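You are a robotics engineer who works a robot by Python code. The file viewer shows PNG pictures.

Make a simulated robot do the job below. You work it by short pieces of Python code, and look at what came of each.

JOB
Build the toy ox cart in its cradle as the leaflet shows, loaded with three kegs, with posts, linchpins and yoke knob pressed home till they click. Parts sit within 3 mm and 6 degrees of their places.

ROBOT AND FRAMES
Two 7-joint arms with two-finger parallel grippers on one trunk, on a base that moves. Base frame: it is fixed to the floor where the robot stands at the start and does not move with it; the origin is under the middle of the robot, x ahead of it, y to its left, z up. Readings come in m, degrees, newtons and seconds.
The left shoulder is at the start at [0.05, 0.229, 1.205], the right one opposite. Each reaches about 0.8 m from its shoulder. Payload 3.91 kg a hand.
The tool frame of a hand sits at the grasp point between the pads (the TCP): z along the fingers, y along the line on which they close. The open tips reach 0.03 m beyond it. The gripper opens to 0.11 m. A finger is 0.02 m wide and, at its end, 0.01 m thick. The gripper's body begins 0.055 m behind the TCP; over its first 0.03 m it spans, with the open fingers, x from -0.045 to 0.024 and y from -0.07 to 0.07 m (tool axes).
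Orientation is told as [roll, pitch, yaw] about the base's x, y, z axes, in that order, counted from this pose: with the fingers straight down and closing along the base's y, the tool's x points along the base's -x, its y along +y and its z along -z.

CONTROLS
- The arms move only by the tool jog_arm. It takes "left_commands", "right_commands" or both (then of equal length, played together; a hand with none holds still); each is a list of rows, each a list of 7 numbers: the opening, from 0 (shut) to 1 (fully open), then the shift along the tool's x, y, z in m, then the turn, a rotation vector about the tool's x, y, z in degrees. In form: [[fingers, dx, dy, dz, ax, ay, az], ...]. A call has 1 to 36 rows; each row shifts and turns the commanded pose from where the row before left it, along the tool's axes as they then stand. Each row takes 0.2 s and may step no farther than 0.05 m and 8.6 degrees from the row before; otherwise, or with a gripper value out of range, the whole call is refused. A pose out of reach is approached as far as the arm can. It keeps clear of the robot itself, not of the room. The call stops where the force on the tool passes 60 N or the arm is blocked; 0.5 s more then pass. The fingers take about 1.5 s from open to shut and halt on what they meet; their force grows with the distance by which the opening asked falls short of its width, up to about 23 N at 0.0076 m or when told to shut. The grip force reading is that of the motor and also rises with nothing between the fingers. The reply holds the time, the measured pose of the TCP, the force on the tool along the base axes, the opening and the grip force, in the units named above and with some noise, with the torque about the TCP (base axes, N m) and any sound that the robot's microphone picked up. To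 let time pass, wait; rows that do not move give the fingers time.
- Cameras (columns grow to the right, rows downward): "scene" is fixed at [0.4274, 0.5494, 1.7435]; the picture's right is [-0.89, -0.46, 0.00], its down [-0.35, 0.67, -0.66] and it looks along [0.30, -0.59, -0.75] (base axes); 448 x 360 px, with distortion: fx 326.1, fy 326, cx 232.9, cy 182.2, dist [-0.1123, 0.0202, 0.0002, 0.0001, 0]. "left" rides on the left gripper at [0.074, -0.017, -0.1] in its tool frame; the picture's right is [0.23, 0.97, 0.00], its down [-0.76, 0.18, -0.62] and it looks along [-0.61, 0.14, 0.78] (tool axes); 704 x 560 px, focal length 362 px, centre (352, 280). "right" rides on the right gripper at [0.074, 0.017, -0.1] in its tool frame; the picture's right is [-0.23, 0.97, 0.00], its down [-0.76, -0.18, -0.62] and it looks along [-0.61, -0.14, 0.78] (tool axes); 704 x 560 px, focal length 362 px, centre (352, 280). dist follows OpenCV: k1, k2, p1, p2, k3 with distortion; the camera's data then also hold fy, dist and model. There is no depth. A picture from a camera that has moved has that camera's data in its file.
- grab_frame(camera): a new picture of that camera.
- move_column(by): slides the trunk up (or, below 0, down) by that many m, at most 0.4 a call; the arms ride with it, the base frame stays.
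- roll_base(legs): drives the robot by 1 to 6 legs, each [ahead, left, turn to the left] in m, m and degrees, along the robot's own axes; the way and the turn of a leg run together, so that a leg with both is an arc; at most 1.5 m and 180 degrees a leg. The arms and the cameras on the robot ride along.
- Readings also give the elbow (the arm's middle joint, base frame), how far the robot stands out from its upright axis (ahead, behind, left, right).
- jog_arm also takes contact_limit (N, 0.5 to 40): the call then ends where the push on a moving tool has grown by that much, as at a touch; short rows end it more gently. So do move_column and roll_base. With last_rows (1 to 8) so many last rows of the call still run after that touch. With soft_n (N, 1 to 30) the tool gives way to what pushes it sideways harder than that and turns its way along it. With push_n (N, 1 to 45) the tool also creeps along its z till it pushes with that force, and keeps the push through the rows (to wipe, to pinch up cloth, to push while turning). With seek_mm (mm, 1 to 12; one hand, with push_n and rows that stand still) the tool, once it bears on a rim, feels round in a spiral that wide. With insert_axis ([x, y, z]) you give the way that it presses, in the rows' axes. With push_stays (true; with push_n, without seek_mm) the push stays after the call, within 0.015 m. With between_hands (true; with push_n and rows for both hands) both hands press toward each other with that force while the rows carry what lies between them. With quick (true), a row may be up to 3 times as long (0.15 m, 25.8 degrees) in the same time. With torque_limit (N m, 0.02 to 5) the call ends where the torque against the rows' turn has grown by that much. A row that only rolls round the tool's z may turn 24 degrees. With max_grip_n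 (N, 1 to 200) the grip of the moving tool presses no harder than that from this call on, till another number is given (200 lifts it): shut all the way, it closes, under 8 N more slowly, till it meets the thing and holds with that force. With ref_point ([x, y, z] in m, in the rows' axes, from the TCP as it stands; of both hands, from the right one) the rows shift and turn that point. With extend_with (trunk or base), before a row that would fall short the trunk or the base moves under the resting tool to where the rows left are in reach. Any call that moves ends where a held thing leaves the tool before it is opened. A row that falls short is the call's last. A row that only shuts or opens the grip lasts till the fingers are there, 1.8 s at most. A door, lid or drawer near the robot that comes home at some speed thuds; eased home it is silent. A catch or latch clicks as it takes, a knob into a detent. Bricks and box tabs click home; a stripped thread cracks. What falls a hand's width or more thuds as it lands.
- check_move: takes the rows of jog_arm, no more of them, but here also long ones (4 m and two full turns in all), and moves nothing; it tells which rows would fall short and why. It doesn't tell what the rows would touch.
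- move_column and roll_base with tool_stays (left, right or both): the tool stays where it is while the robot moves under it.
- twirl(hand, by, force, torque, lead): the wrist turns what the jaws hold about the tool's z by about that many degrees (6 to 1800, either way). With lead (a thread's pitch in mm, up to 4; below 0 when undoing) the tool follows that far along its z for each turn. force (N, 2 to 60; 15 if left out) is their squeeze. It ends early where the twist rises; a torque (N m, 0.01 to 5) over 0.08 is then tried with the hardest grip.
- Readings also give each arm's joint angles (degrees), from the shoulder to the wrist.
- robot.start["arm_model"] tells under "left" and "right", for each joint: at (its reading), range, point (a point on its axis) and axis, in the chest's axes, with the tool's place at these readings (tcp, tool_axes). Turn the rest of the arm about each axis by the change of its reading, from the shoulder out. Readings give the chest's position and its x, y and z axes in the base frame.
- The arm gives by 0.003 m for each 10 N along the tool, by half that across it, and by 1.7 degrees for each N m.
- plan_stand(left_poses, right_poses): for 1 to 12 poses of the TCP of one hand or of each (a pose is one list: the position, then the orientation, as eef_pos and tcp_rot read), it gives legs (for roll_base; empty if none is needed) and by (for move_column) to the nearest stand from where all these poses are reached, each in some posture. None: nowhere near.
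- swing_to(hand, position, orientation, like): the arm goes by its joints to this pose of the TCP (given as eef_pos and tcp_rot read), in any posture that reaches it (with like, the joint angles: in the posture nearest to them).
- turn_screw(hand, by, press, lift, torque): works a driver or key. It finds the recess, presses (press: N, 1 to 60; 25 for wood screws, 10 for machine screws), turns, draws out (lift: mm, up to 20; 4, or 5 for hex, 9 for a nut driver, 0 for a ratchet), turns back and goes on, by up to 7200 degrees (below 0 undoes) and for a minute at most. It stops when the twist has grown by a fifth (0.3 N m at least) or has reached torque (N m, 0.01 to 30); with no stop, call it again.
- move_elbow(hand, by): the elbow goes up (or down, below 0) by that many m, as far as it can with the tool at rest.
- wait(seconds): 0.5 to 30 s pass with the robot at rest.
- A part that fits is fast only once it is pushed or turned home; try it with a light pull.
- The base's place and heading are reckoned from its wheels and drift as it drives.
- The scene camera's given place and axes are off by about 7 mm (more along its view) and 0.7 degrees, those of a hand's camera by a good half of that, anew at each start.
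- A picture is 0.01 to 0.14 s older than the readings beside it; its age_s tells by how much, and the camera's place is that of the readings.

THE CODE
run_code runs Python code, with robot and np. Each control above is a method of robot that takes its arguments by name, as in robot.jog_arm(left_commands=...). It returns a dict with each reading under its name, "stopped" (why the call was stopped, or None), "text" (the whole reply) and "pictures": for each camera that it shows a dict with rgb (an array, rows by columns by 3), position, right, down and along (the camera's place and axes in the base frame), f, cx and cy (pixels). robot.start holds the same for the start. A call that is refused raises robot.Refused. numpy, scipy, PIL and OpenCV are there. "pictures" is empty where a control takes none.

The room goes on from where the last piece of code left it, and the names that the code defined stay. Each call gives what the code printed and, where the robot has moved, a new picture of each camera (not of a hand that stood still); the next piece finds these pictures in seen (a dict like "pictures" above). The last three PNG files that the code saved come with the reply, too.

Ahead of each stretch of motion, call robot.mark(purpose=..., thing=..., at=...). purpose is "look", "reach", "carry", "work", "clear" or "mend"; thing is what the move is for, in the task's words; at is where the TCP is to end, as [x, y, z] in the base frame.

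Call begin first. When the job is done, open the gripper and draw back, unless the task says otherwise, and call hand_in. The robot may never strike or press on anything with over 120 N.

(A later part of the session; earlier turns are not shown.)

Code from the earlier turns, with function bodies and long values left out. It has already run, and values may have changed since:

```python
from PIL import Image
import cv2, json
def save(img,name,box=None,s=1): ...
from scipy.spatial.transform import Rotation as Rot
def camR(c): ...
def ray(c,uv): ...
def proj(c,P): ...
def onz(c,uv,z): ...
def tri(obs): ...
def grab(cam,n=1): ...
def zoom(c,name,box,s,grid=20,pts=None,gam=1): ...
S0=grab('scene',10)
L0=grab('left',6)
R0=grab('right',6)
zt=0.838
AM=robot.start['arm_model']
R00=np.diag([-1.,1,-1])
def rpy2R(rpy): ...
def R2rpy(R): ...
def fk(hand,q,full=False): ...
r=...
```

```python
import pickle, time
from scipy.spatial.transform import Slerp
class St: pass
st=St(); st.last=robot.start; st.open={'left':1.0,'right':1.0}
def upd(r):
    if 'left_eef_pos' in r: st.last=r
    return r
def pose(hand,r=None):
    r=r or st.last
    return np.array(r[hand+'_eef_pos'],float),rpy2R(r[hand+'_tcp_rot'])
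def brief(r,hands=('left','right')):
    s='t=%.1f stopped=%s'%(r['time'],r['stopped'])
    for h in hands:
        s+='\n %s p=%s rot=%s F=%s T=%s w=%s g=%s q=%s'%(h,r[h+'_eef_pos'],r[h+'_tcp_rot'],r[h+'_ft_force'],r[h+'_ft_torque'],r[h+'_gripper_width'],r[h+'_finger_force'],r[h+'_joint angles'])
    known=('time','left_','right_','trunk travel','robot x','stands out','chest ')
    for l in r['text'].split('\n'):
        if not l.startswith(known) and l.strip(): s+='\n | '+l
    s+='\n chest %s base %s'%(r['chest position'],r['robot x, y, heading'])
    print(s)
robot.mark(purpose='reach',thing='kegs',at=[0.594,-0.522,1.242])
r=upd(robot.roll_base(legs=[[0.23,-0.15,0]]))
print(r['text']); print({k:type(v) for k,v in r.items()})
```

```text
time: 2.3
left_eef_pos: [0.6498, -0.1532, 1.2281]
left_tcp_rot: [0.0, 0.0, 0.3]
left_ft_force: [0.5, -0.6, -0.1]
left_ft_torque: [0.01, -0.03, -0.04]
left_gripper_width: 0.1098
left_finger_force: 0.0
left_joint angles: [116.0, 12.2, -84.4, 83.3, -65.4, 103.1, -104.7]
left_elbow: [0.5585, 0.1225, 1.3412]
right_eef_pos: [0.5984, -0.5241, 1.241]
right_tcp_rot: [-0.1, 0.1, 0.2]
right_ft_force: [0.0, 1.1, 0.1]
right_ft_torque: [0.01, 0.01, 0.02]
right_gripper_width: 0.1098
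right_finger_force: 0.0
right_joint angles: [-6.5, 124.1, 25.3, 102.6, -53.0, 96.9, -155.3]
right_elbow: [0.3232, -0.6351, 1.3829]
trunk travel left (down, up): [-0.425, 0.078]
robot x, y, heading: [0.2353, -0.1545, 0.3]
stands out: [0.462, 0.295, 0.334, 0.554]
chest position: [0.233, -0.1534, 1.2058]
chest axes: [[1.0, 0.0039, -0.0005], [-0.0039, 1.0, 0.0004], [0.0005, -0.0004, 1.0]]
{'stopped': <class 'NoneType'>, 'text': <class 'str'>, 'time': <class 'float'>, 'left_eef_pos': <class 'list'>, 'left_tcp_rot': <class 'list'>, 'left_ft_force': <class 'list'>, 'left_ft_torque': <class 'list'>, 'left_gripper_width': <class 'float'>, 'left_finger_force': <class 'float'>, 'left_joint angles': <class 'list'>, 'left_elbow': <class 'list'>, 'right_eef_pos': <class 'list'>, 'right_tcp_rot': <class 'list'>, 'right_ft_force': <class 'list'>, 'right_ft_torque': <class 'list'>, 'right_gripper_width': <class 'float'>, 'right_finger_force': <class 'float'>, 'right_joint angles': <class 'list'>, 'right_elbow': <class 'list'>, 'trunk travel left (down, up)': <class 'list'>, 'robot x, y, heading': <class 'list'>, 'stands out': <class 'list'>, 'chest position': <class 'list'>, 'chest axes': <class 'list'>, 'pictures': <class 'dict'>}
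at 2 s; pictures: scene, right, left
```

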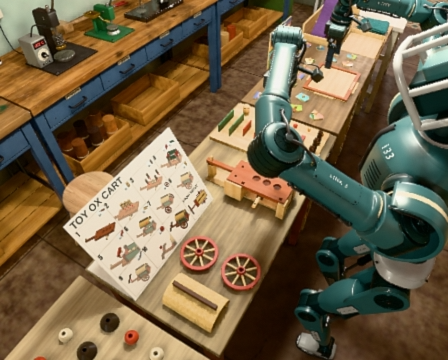

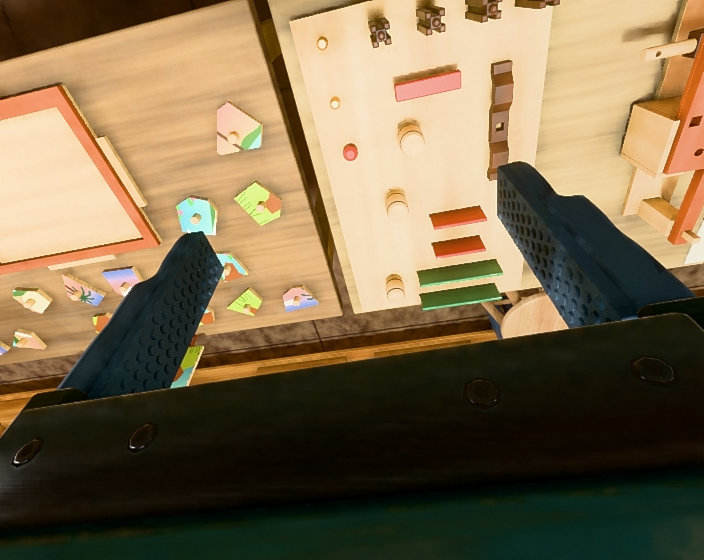

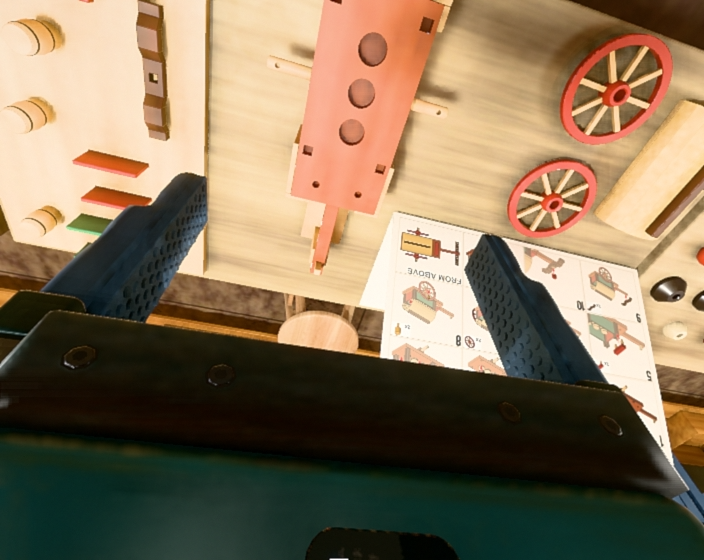

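```python
V={'S0':S0,'L0':L0,'R0':R0}
def grab(cam,n=6,name=None):
    ims=[];ps=[];Rs=[];tp=[];tr=[]
    for i in range(n):
        r=robot.grab_frame(camera=cam); c=r['pictures'][cam]; ims.append(c['rgb'].astype(float)); ps.append(c['position']);Rs.append(camR(c))
        if cam!='scene' and cam+'_eef_pos' in r:
            p,R=pose(cam,r);tp.append(p);tr.append(R)
    c=dict(c); c['rgb']=np.clip(np.mean(ims,0)+.5,0,255).astype(np.uint8)
    c['position']=np.mean(ps,0);R=Rot.from_matrix(Rs).mean().as_matrix();c['right'],c['down'],c['along']=R.T
    c['cam']=cam; c['pstd']=np.std(ps,0)
    if tp: c['tp']=np.mean(tp,0);c['tR']=Rot.from_matrix(tr).mean().as_matrix();c['tstd']=np.std(tp,0)
    if name: V[name]=c
    return c
r=robot.grab_frame(camera='left');print(r['text'],r.keys())
L1=grab('left',8,'L1');R1=grab('right',8,'R1')
print(L1['pstd'],L1.get('tstd'))
for h,c in (('left',L1),('right',R1)):
    p,R=pose(h);print(R.T@(c['position']-p),(R.T@camR(c)).T)
zoom(L1,'a.png',(250,0,470,290),4.2)
zoom(R1,'b.png',(280,0,570,320),4)
zoom(L1,'c.png',(490,20,704,260),5)
```

```text
taken dict_keys(['stopped', 'text', 'taken', 'pictures'])
[0. 0. 0.] None
[ 0.0738 -0.0173 -0.1002] [[ 0.2258  0.9742 -0.0031]
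 [-0.762   0.1746 -0.6236]
 [-0.6069  0.1432  0.7818]]
[ 0.0739  0.0167 -0.1   ] [[-0.2276  0.9738 -0.0039]
 [-0.7592 -0.1799 -0.6254]
 [-0.6097 -0.1394  0.7803]]
at 2 s; pictures: a.png, b.png, c.png
```

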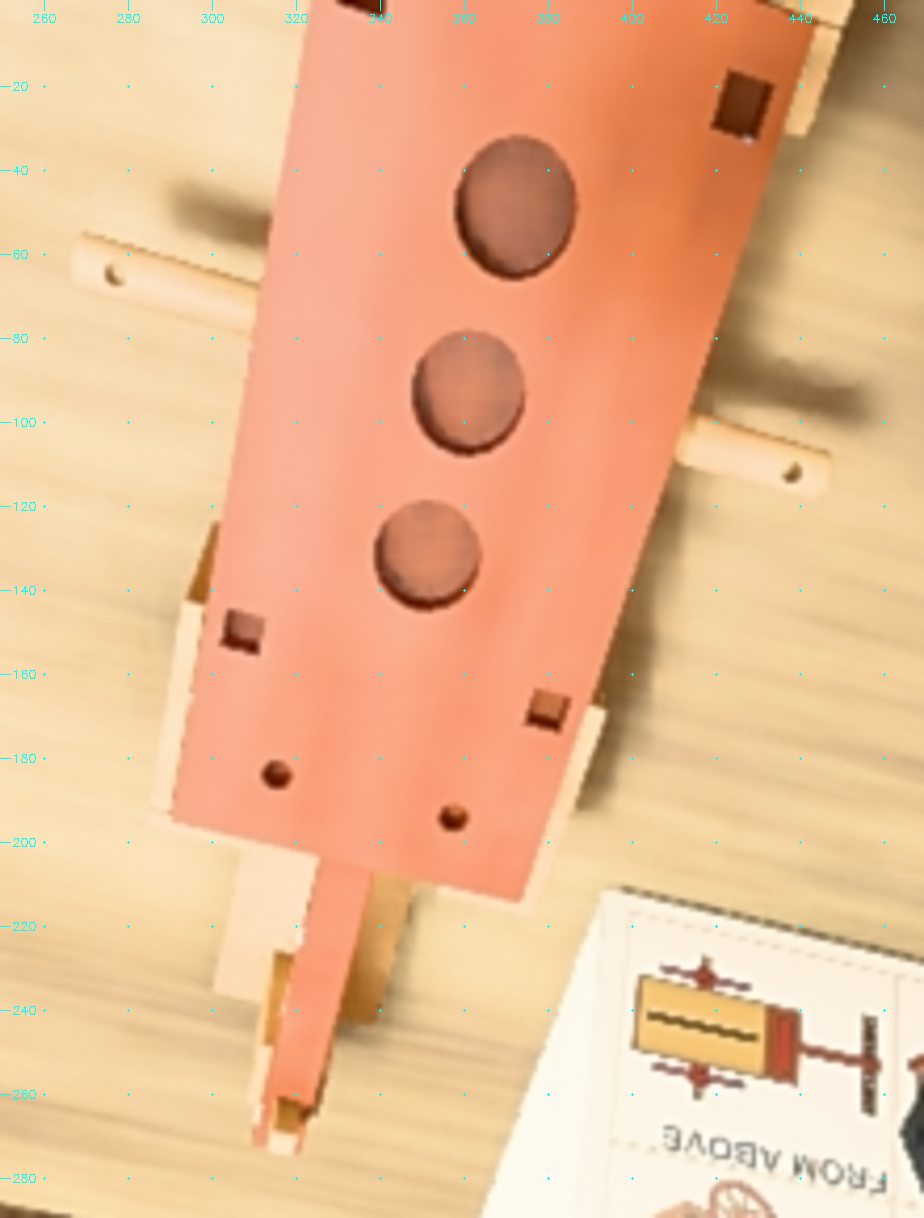

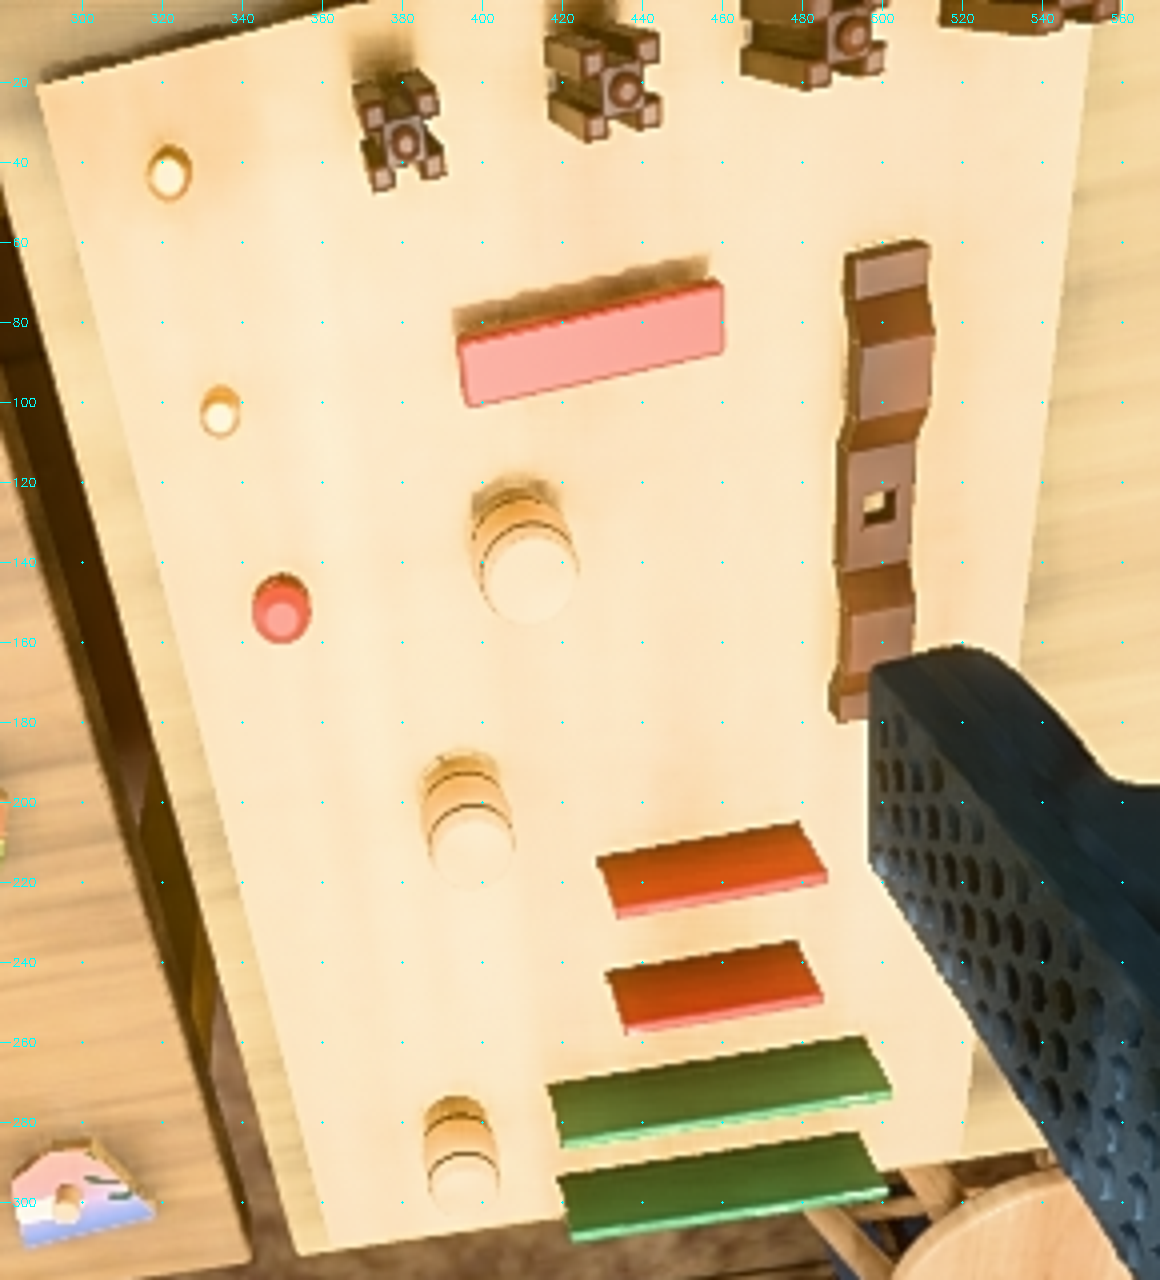

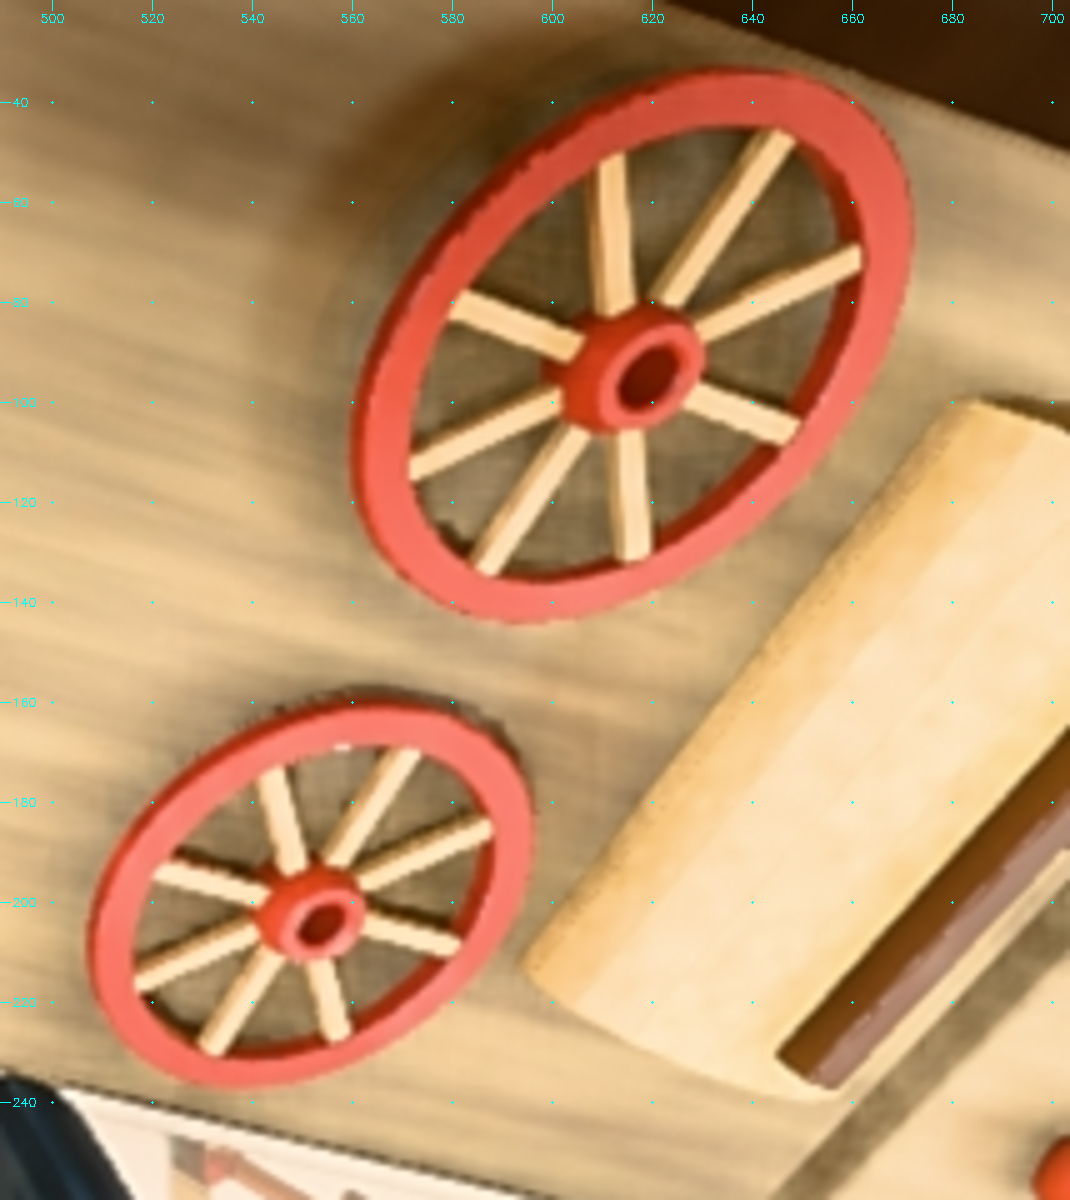

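```python
def mount(hand):
    s=1 if hand=='left' else -1
    t=np.array([0.074,-0.017*s,-0.1]); al=np.array([-0.6085,0.1408*s,0.7810]);al/=np.linalg.norm(al)
    ri=np.array([al[1],-al[0],0]);ri/=np.linalg.norm(ri); dn=np.cross(al,ri)
    return t,np.array([ri,dn,al]).T
for h,c in (('left',L0),('right',R0)):
    Rt=np.array(AM[h]['tool_axes']).T; pt=np.array(AM[h]['tcp'])+robot.start['chest position']
    print(Rt.T@(c['position']-pt),'\n',(Rt.T@camR(c)).T)
print(mount('left'))
def camat(hand,p,R):
    t,M=mount(hand);C=R@M
    return dict(position=np.array(p)+R@t,right=C[:,0],down=C[:,1],along=C[:,2],f=361.9,cx=352.,cy=280.)
mask=np.ones((560,704),np.uint8)
cv2.fillPoly(mask,[np.array([(0,300),(50,288),(130,203),(150,203),(183,171),(208,175),(208,219),(146,323),(505,376),(463,268),(481,232),(500,235),(540,281),(610,380),(704,490),(704,560),(0,560)])],0)
from scipy.ndimage import distance_transform_edt,map_coordinates
big=np.zeros((1560,1704),np.uint8);big[500:1060,500:1204]=mask
sd=distance_transform_edt(1-big)-distance_transform_edt(big)
bl=np.array([0.83,0.37,.838]);br=np.array([0.822,-0.054,.838]);tl=np.array([0.97,0.37,1.118])
def lp(u,v): return bl+(br-bl)*u+(tl-bl)*v
pts=np.array([lp(u,v) for u in np.linspace(.03,.97,15) for v in np.linspace(.03,.88,10)])
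def cost(x):
    c=camat('left',x[:3],rpy2R(x[3:]));uv=proj(c,pts)
    o=np.maximum(map_coordinates(sd,[uv[:,1]+500,uv[:,0]+500],order=1,mode='nearest')+3,0)
    g=uv.reshape(15,10,2);a=np.abs(np.cross(g[1:,1:]-g[:-1,1:],g[1:,1:]-g[1:,:-1]))
    return -np.log(a).mean()+0.002*(o**2).sum()/10+ (x[3]**2+x[5]**2)*2e-5
from scipy.optimize import minimize
for x0 in ([0.65,0.12,1.15,0,-45,0],[0.65,0.12,1.0,0,-80,0],[0.7,0.12,1.25,0,-30,0]):
    o=minimize(lambda y:cost(y*np.array([.01,.01,.01,1,1,1])),np.array(x0)/np.array([.01,.01,.01,1,1,1]),method='Powell');x=o.x*np.array([.01,.01,.01,1,1,1])
    print(x,o.fun,proj(camat('left',x[:3],rpy2R(x[3:])),[lp(0,0),lp(1,0),lp(1,.9),lp(0,.9)]).round())
```

```text
[ 0.0738 -0.0175 -0.1003] 
 [[ 0.2265  0.974  -0.0007]
 [-0.7608  0.1765 -0.6245]
 [-0.6082  0.142   0.781 ]]
[ 0.0743  0.0187 -0.0992] 
 [[-0.2276  0.9738 -0.0002]
 [-0.7613 -0.178  -0.6235]
 [-0.6072 -0.1417  0.7818]]
(array([ 0.074, -0.017, -0.1  ]), array([[ 0.2254, -0.7609, -0.6085],
       [ 0.9743,  0.1761,  0.1408],
       [ 0.    , -0.6246,  0.781 ]]))
[  0.5499   0.1202   1.1683   0.0973 -45.0057  -0.1039] -6.122000363465571 [[543.  85.]
 [210. -13.]
 [193. 228.]
 [474. 282.]]
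[  0.4469   0.1552   0.9752 -20.9363 -81.2875  -1.9619] -5.979693809708995 [[726.  95.]
 [333. -19.]
 [325. 177.]
 [561. 269.]]
[  0.5677   0.2818   1.1152   3.9957 -56.0203 -23.8434] -6.247632002001568 [[549.  -9.]
 [161. -10.]
 [203. 218.]
 [484. 258.]]
at 2 s; pictures: none, as the robot has not moved
```

```python
sol=[]
for ur,y0 in (((.5,.98),0.03),((.02,.5),0.22)):
    pts=np.array([lp(u,v) for u in np.linspace(*ur,15) for v in np.linspace(.03,.88,10)])
    sc=np.array([.01,.01,.01,1,1,1])
    f=lambda y:cost(y*sc)+(y[3]**2+y[5]**2)*2e-4
    o=minimize(f,np.array([0.68,y0,1.1,0,-50,0])/sc,method='Nelder-Mead',options=dict(maxiter=4000,initial_simplex=np.array([0.68,y0,1.1,0,-50,0])/sc+np.vstack([np.zeros(6),np.eye(6)*4])));x=o.x*sc
    print(x,o.fun,proj(camat('left',x[:3],rpy2R(x[3:])),[lp(ur[0],0),lp(ur[1],0),lp(ur[1],.9),lp(ur[0],.9)]).round());sol.append(x)

def densify(p0,R0_,wps,blend):
    # wps: list of (p,R); returns dense path with rounded corners, param by index
    P=[np.array(p0,float)]+[np.array(w[0],float) for w in wps]; Rs=[R0_]+[w[1] for w in wps]
    n=len(wps); sl=Slerp(np.arange(n+1),Rot.from_matrix(Rs))
    lin=lambda u:np.array([np.interp(u,np.arange(n+1),[p[k] for p in P]) for k in range(3)]).T
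    u=np.linspace(0,n,200*n+1); X=lin(u); Q=sl(u).as_matrix()
    for i in range(1,n):
        b=blend[i-1] if np.ndim(blend) else blend
        if b<=0: continue
        l0=np.linalg.norm(P[i]-P[i-1]);l1=np.linalg.norm(P[i+1]-P[i])
        a0=min(.5,b/max(l0,1e-6));a1=min(.5,b/max(l1,1e-6))
        m=(u>=i-a0)&(u<=i+a1); t=((u[m]-(i-a0))/(a0+a1))[:,None]
        A=lin(i-a0);B=lin(i+a1); X[m]=(1-t)**2*A+2*t*(1-t)*P[i]+t**2*B
        Rm=Rot.from_matrix(Rs[i]); va=(Rm.inv()*sl(i-a0)).as_rotvec(); vb=(Rm.inv()*sl(i+a1)).as_rotvec()
        Q[m]=(Rm*Rot.from_rotvec((1-t)**2*va+t**2*vb)).as_matrix()
    return u,X,Q
def mkrows(hand,wps,op=None,step=0.04,astep=7.5,blend=0.04,start=None,n=None,ease=True,op0=None):
    p0,R0_=start if start is not None else cur(hand)
    u,X,Q=densify(p0,R0_,wps,blend)
    ds=np.linalg.norm(np.diff(X,axis=0),axis=1)/step
    da=np.degrees((Rot.from_matrix(Q[:-1]).inv()*Rot.from_matrix(Q[1:])).magnitude())/astep
    s=np.r_[0,np.cumsum(np.maximum(np.maximum(ds,da),1e-9))]; T=s[-1]
    N=n or max(1,int(np.ceil(T+(1.2 if ease and T>1.5 else 0))))
    w=np.ones(N)
    if ease and N>=4: w[0]=.6;w[-1]=.35;w[-2]=.85
    elif ease and N==3: w[-1]=.5
    ss=np.cumsum(w)/w.sum()*T
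    uu=np.interp(ss,s,u); sl=Slerp(u,Rot.from_matrix(Q))
    rows=[];p=np.array(p0,float);R=R0_
    o0=st.open[hand] if op0 is None else op0
    for k,ui in enumerate(uu):
        ui=min(ui,u[-1]);pn=np.array([np.interp(ui,u,X[:,j]) for j in range(3)]);Rn=sl(ui).as_matrix()
        o=o0 if op is None else (op(ui) if callable(op) else op)
        rows.append([float(o)]+list(map(float,R.T@(pn-p)))+list(map(float,np.degrees(Rot.from_matrix(R.T@Rn).as_rotvec()))))
        p,R=pn,Rn
    return rows
def cur(hand): return pose(hand)
def jog(hand,rows,**kw):
    r=upd(robot.jog_arm(**{hand+'_commands':rows},**kw)); st.open[hand]=rows[-1][0]; return r
def chk(hand,rows):
    r=robot.check_move(**{hand+'_commands':rows}); print(r['text']); return r
w1=(np.array([0.67,0.03,1.115]),rpy2R([0,-50,0]))
rows=mkrows('left',[(sol[0][:3],rpy2R(sol[0][3:])),(sol[1][:3],rpy2R(sol[1][3:]))]);print(len(rows));chk('left',rows)
```

```text
[  0.8015   0.0871   1.1082  -4.6062 -21.6452 -11.7947] -6.530550375524574 [[499.   5.]
 [243. -12.]
 [186. 335.]
 [459. 376.]]
[  0.7459   0.2983   1.0565   0.8867 -41.0789 -16.96  ] -6.441123209658205 [[505. -10.]
 [216. -16.]
 [224. 339.]
 [445. 371.]]
15
left hand would fall short: row 14 (row 14: joint 7 at its end (1 is at the shoulder); short by 0.023 m and 2.0 degrees; another posture of the arm reaches the last pose; with extend_with the robot looks for a place from which the rows are in reach)
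at 2 s; pictures: scene
```

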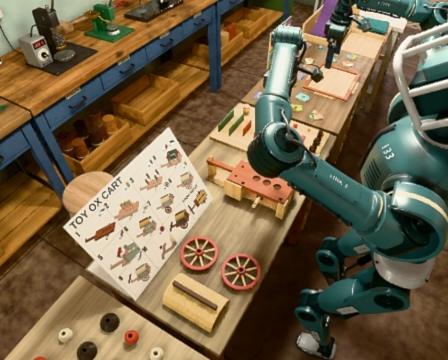

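```python
sol=[]
for ur,y0,yaw in (((.5,.98),0.03,0),((.02,.5),0.22,4)):
    pts=np.array([lp(u,v) for u in np.linspace(*ur,15) for v in np.linspace(.03,.88,10)])
    sc=np.array([.01,.01,.01,1,1])
    f=lambda y:cost(np.r_[y*sc,yaw])+(y[3]**2)*1e-4+(y[4]+35)**2*3e-4
    x0=np.array([0.75,y0,1.1,0,-35])/sc
    o=minimize(f,x0,method='Nelder-Mead',options=dict(maxiter=4000,initial_simplex=x0+np.vstack([np.zeros(5),np.eye(5)*3])));x=np.r_[o.x*sc,yaw]
    print(x,o.fun,proj(camat('left',x[:3],rpy2R(x[3:])),[lp(ur[0],0),lp(ur[1],0),lp(ur[1],.9),lp(ur[0],.9)]).round());sol.append(x)
rows=mkrows('left',[(sol[0][:3],rpy2R(sol[0][3:])),(sol[1][:3],rpy2R(sol[1][3:]))]);print(len(rows));r=chk('left',rows);print(r.keys())
```

```text
[  0.7546   0.0375   1.1006  -0.0047 -28.1208   0.    ] -6.388829473057325 [[504.  56.]
 [266. -18.]
 [206. 336.]
 [440. 372.]]
[  0.7441   0.2204   1.0893   0.0236 -32.2762   4.    ] -6.337354862115739 [[515.  70.]
 [284. -20.]
 [216. 336.]
 [435. 371.]]
13
every row is in reach
dict_keys(['stopped', 'text', 'every row is in reach', 'pictures'])
at 2 s; pictures: scene
```

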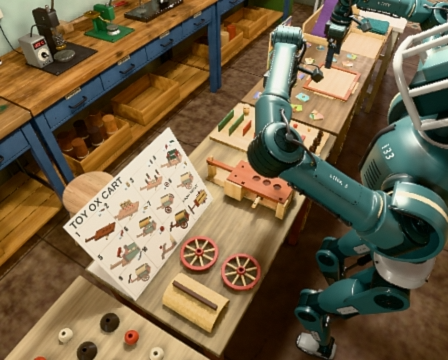

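```python
robot.mark(purpose='look',thing='leaflet',at=list(sol[1][:3]))
r=jog('left',mkrows('left',[(sol[0][:3],rpy2R(sol[0][3:]))]));brief(r,['left'])
L2=grab('left',6,'L2'); L2['r']=r
r=jog('left',mkrows('left',[(sol[1][:3],rpy2R(sol[1][3:]))]));brief(r)
L3=grab('left',6,'L3'); L3['r']=r
def rect(c,name,u0,u1,s=2800):
    W=int((u1-u0)*.424*s);H=int(.32*s)
    uu,vv=np.meshgrid(np.linspace(u0,u1,W),np.linspace(1.0,-.02,H))
    P=bl+(br-bl)*uu[...,None]+(tl-bl)*vv[...,None]
    uv=proj(c,P.reshape(-1,3)).reshape(H,W,2).astype(np.float32)
    im=cv2.remap(c['rgb'],uv[...,0],uv[...,1],cv2.INTER_LANCZOS4);Image.fromarray(im).save(name)
rect(L2,'a.png',.42,1.03,4200);rect(L3,'b.png',-.03,.58,4200)
```

```text
t=4.2 stopped=None
 left p=[0.7551, 0.0363, 1.0997] rot=[-0.3, -28.1, -0.1] F=[0.0, -0.7, 0.7] T=[0.0, 0.01, 0.0] w=0.1098 g=0.0 q=[104.2, 47.1, -96.0, 108.3, -104.2, 77.4, -117.1]
 | left joints allow a turn about the tool's z of: [50.0, -290.0]
 chest [0.2329, -0.1533, 1.2053] base [0.2357, -0.1548, 0.3]
t=5.9 stopped=None
 left p=[0.7434, 0.2225, 1.0901] rot=[0.3, -32.0, 3.9] F=[0.9, -0.3, -0.4] T=[-0.02, 0.03, 0.05] w=0.1098 g=0.1 q=[102.2, 73.6, -96.0, 108.5, -105.8, 69.7, -138.4]
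 right p=[0.5983, -0.524, 1.2414] rot=[-0.1, 0.1, 0.2] F=[0.2, -0.5, 0.3] T=[-0.01, 0.03, 0.01] w=0.1098 g=0.0 q=[-6.5, 123.9, 25.2, 102.9, -53.1, 96.8, -155.2]
 | left joints allow a turn about the tool's z of: [30.0, -310.0]
 chest [0.2332, -0.1543, 1.2072] base [0.2357, -0.1548, 0.3]
at 6 s; pictures: scene, left, a.png, b.png
```

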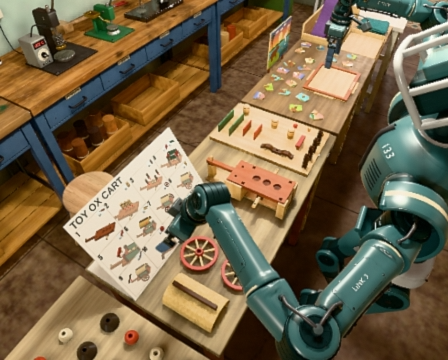

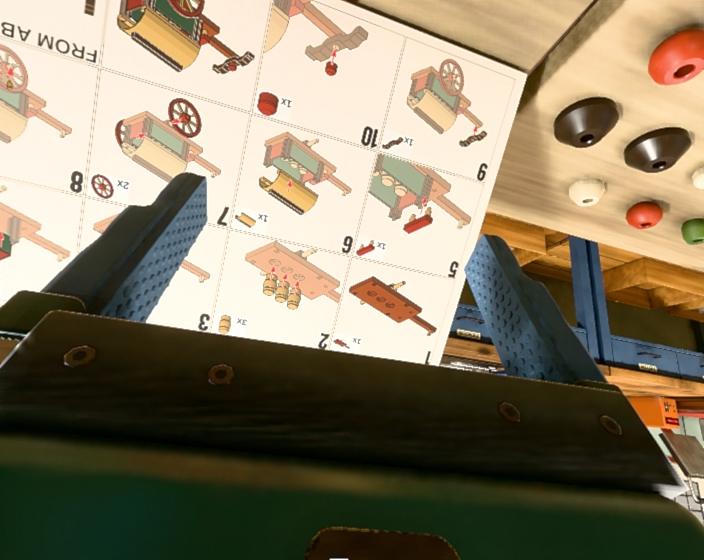

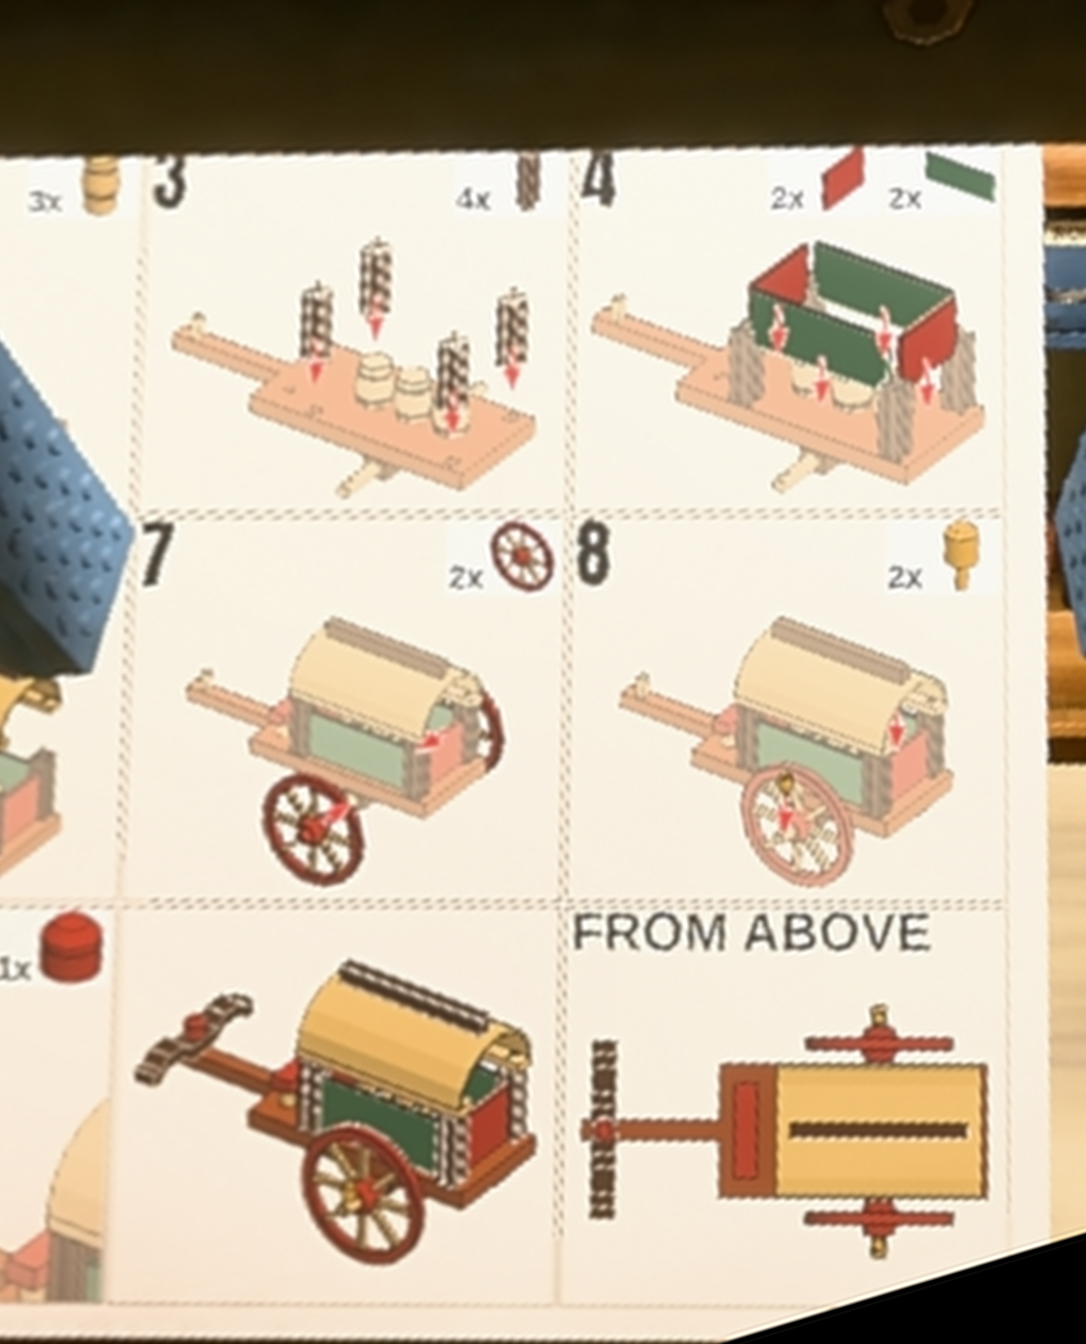

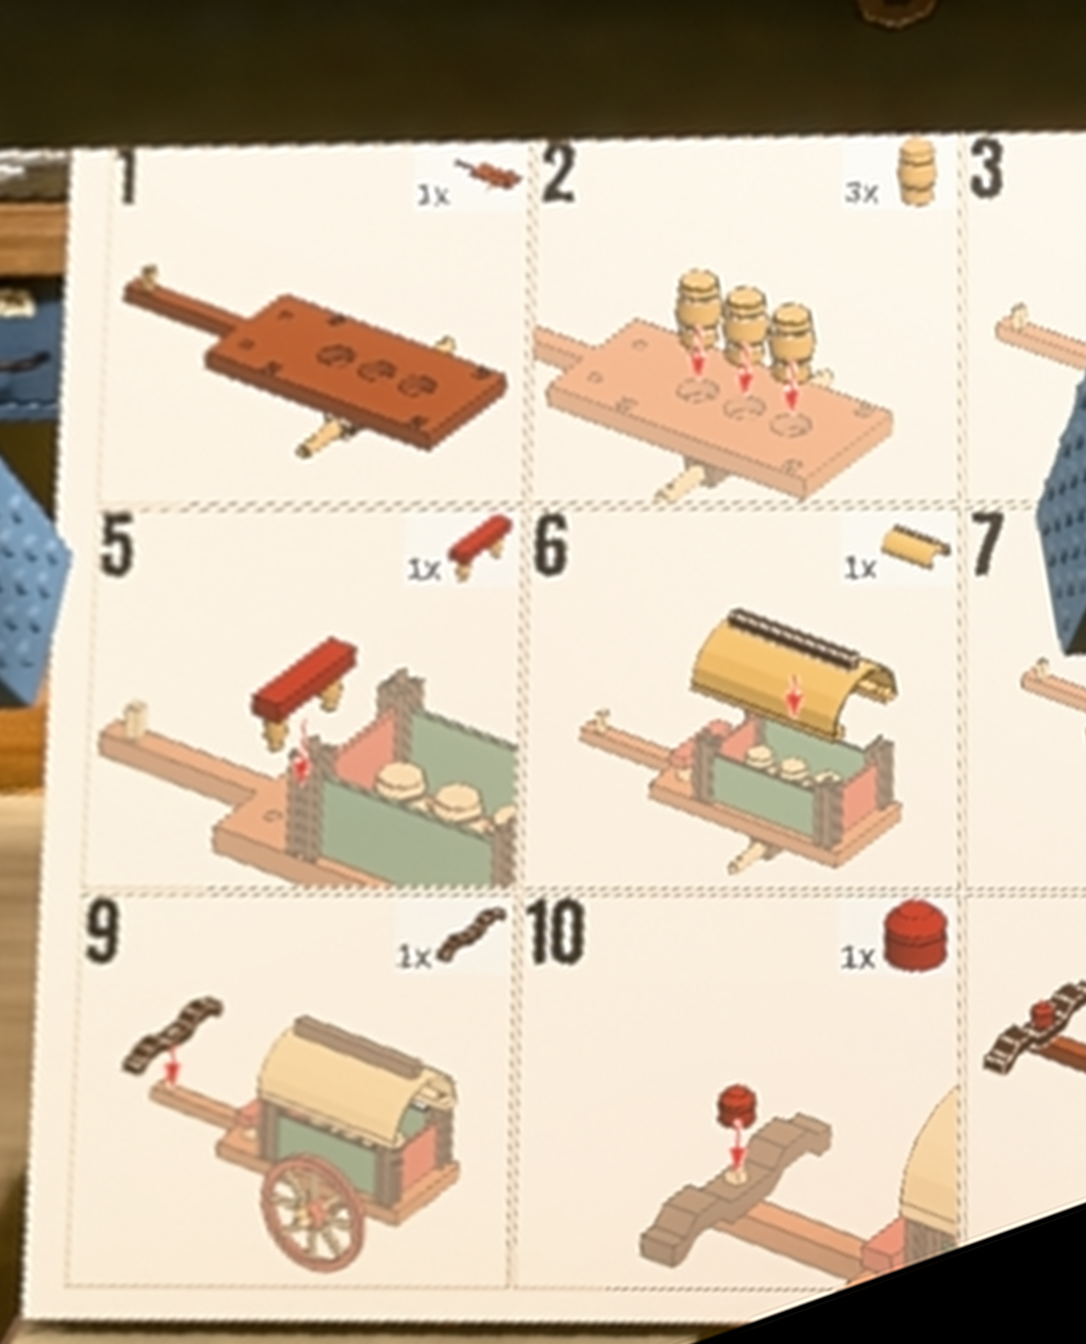

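```python
rs=[];cs=[]
for i in range(8):
    r=upd(robot.wait(seconds=0.5));c=robot.grab_frame(camera='right')['pictures']['right'];rs.append(r);cs.append(c)
    p,R=pose('right',r)
    g=cv2.cvtColor(c['rgb'],cv2.COLOR_RGB2GRAY)[0:160,300:560].astype(np.float32);g0=cv2.cvtColor(R1['rgb'],cv2.COLOR_RGB2GRAY)[0:160,300:560].astype(np.float32)
    print(r['right_eef_pos'],r['right_tcp_rot'],r['chest position'],c['position'],R.T@(c['position']-p),c['along'],c['right'],np.round(cv2.phaseCorrelate(g0,g)[0],2),r['right_ft_force'])
print(r['text'])
```

```text
[0.5983, -0.5241, 1.2414] [-0.1, 0.1, 0.2] [0.2332, -0.1543, 1.2072] [ 0.5245 -0.5075  1.3414] [ 0.0739  0.0167 -0.0999] [ 0.6092 -0.1387 -0.7808] [0.2241 0.9746 0.0018] [ 0.04 -0.35] [-0.7, -0.9, -0.4]
[0.5983, -0.5241, 1.2414] [-0.1, 0.1, 0.2] [0.2332, -0.1543, 1.2072] [ 0.5245 -0.5074  1.3415] [ 0.0739  0.0168 -0.1   ] [ 0.6093 -0.1387 -0.7808] [0.2241 0.9746 0.0018] [ 0.05 -0.38] [0.0, 0.2, 0.3]
[0.5983, -0.5241, 1.2414] [-0.1, 0.1, 0.2] [0.2332, -0.1543, 1.2072] [ 0.5245 -0.5075  1.3414] [ 0.0739  0.0167 -0.0999] [ 0.6093 -0.1387 -0.7808] [0.2241 0.9746 0.0018] [ 0.04 -0.36] [0.7, 0.2, -0.5]
[0.5983, -0.5241, 1.2414] [-0.1, 0.1, 0.2] [0.2332, -0.1543, 1.2072] [ 0.5245 -0.5075  1.3414] [ 0.0739  0.0167 -0.0999] [ 0.6093 -0.1386 -0.7808] [0.2241 0.9746 0.0019] [ 0.05 -0.35] [0.0, 0.2, -0.5]
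[0.5983, -0.5241, 1.2414] [-0.1, 0.1, 0.2] [0.2332, -0.1543, 1.2072] [ 0.5245 -0.5075  1.3414] [ 0.0739  0.0167 -0.0999] [ 0.6092 -0.1386 -0.7808] [0.2241 0.9746 0.0019] [ 0.04 -0.35] [0.1, 0.2, 0.2]
[0.5983, -0.5241, 1.2414] [-0.1, 0.1, 0.2] [0.2332, -0.1543, 1.2072] [ 0.5245 -0.5075  1.3414] [ 0.0739  0.0167 -0.0999] [ 0.6093 -0.1386 -0.7808] [0.2241 0.9746 0.0019] [ 0.06 -0.33] [1.2, -0.4, 0.1]
[0.5983, -0.5241, 1.2414] [-0.1, 0.1, 0.2] [0.2332, -0.1543, 1.2072] [ 0.5245 -0.5075  1.3414] [ 0.0739  0.0167 -0.0999] [ 0.6093 -0.1386 -0.7808] [0.2241 0.9746 0.0019] [ 0.04 -0.35] [0.2, -0.1, -1.2]
[0.5983, -0.5241, 1.2414] [-0.1, 0.1, 0.2] [0.2332, -0.1543, 1.2072] [ 0.5245 -0.5075  1.3414] [ 0.0739  0.0167 -0.0999] [ 0.6092 -0.1387 -0.7808] [0.2241 0.9746 0.0019] [ 0.04 -0.34] [0.5, -0.1, -0.6]
time: 9.9
left_eef_pos: [0.7433, 0.2227, 1.0901]
left_tcp_rot: [0.2, -31.9, 3.9]
left_ft_force: [-0.1, -0.2, -0.1]
left_mean force: [-0.32, 0.22, -0.01]
left_ft_torque: [-0.01, 0.01, -0.01]
left_gripper_width: 0.1098
left_finger_force: 0.0
left_joint angles: [102.2, 73.6, -96.0, 108.5, -105.9, 69.7, -138.4]
left_elbow: [0.3859, 0.3706, 1.2275]
right_eef_pos: [0.5983, -0.5241, 1.2414]
right_tcp_rot: [-0.1, 0.1, 0.2]
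right_ft_force: [0.5, -0.1, -0.6]
right_mean force: [-0.02, 0.15, -0.07]
right_ft_torque: [0.02, -0.03, 0.0]
right_gripper_width: 0.1098
right_finger_force: 0.1
right_joint angles: [-6.5, 123.9, 25.2, 102.9, -53.1, 96.8, -155.2]
right_elbow: [0.3226, -0.6341, 1.385]
trunk travel left (down, up): [-0.425, 0.078]
robot x, y, heading: [0.2357, -0.1548, 0.3]
stands out: [0.54, 0.295, 0.583, 0.554]
chest position: [0.2332, -0.1543, 1.2072]
chest axes: [[1.0, 0.004, 0.0], [-0.004, 1.0, 0.0], [0.0, 0.0, 1.0]]
at 10 s; pictures: scene
```

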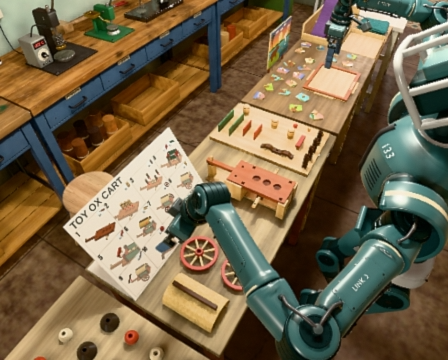

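```python
zoom(R1,'a.png',(600,0,704,260),5)
zoom(L1,'b.png',(0,0,220,290),4.2)
zoom(L2,'c.png',(0,0,300,220),4)
```

```text
at 10 s; pictures: a.png, b.png, c.png
```

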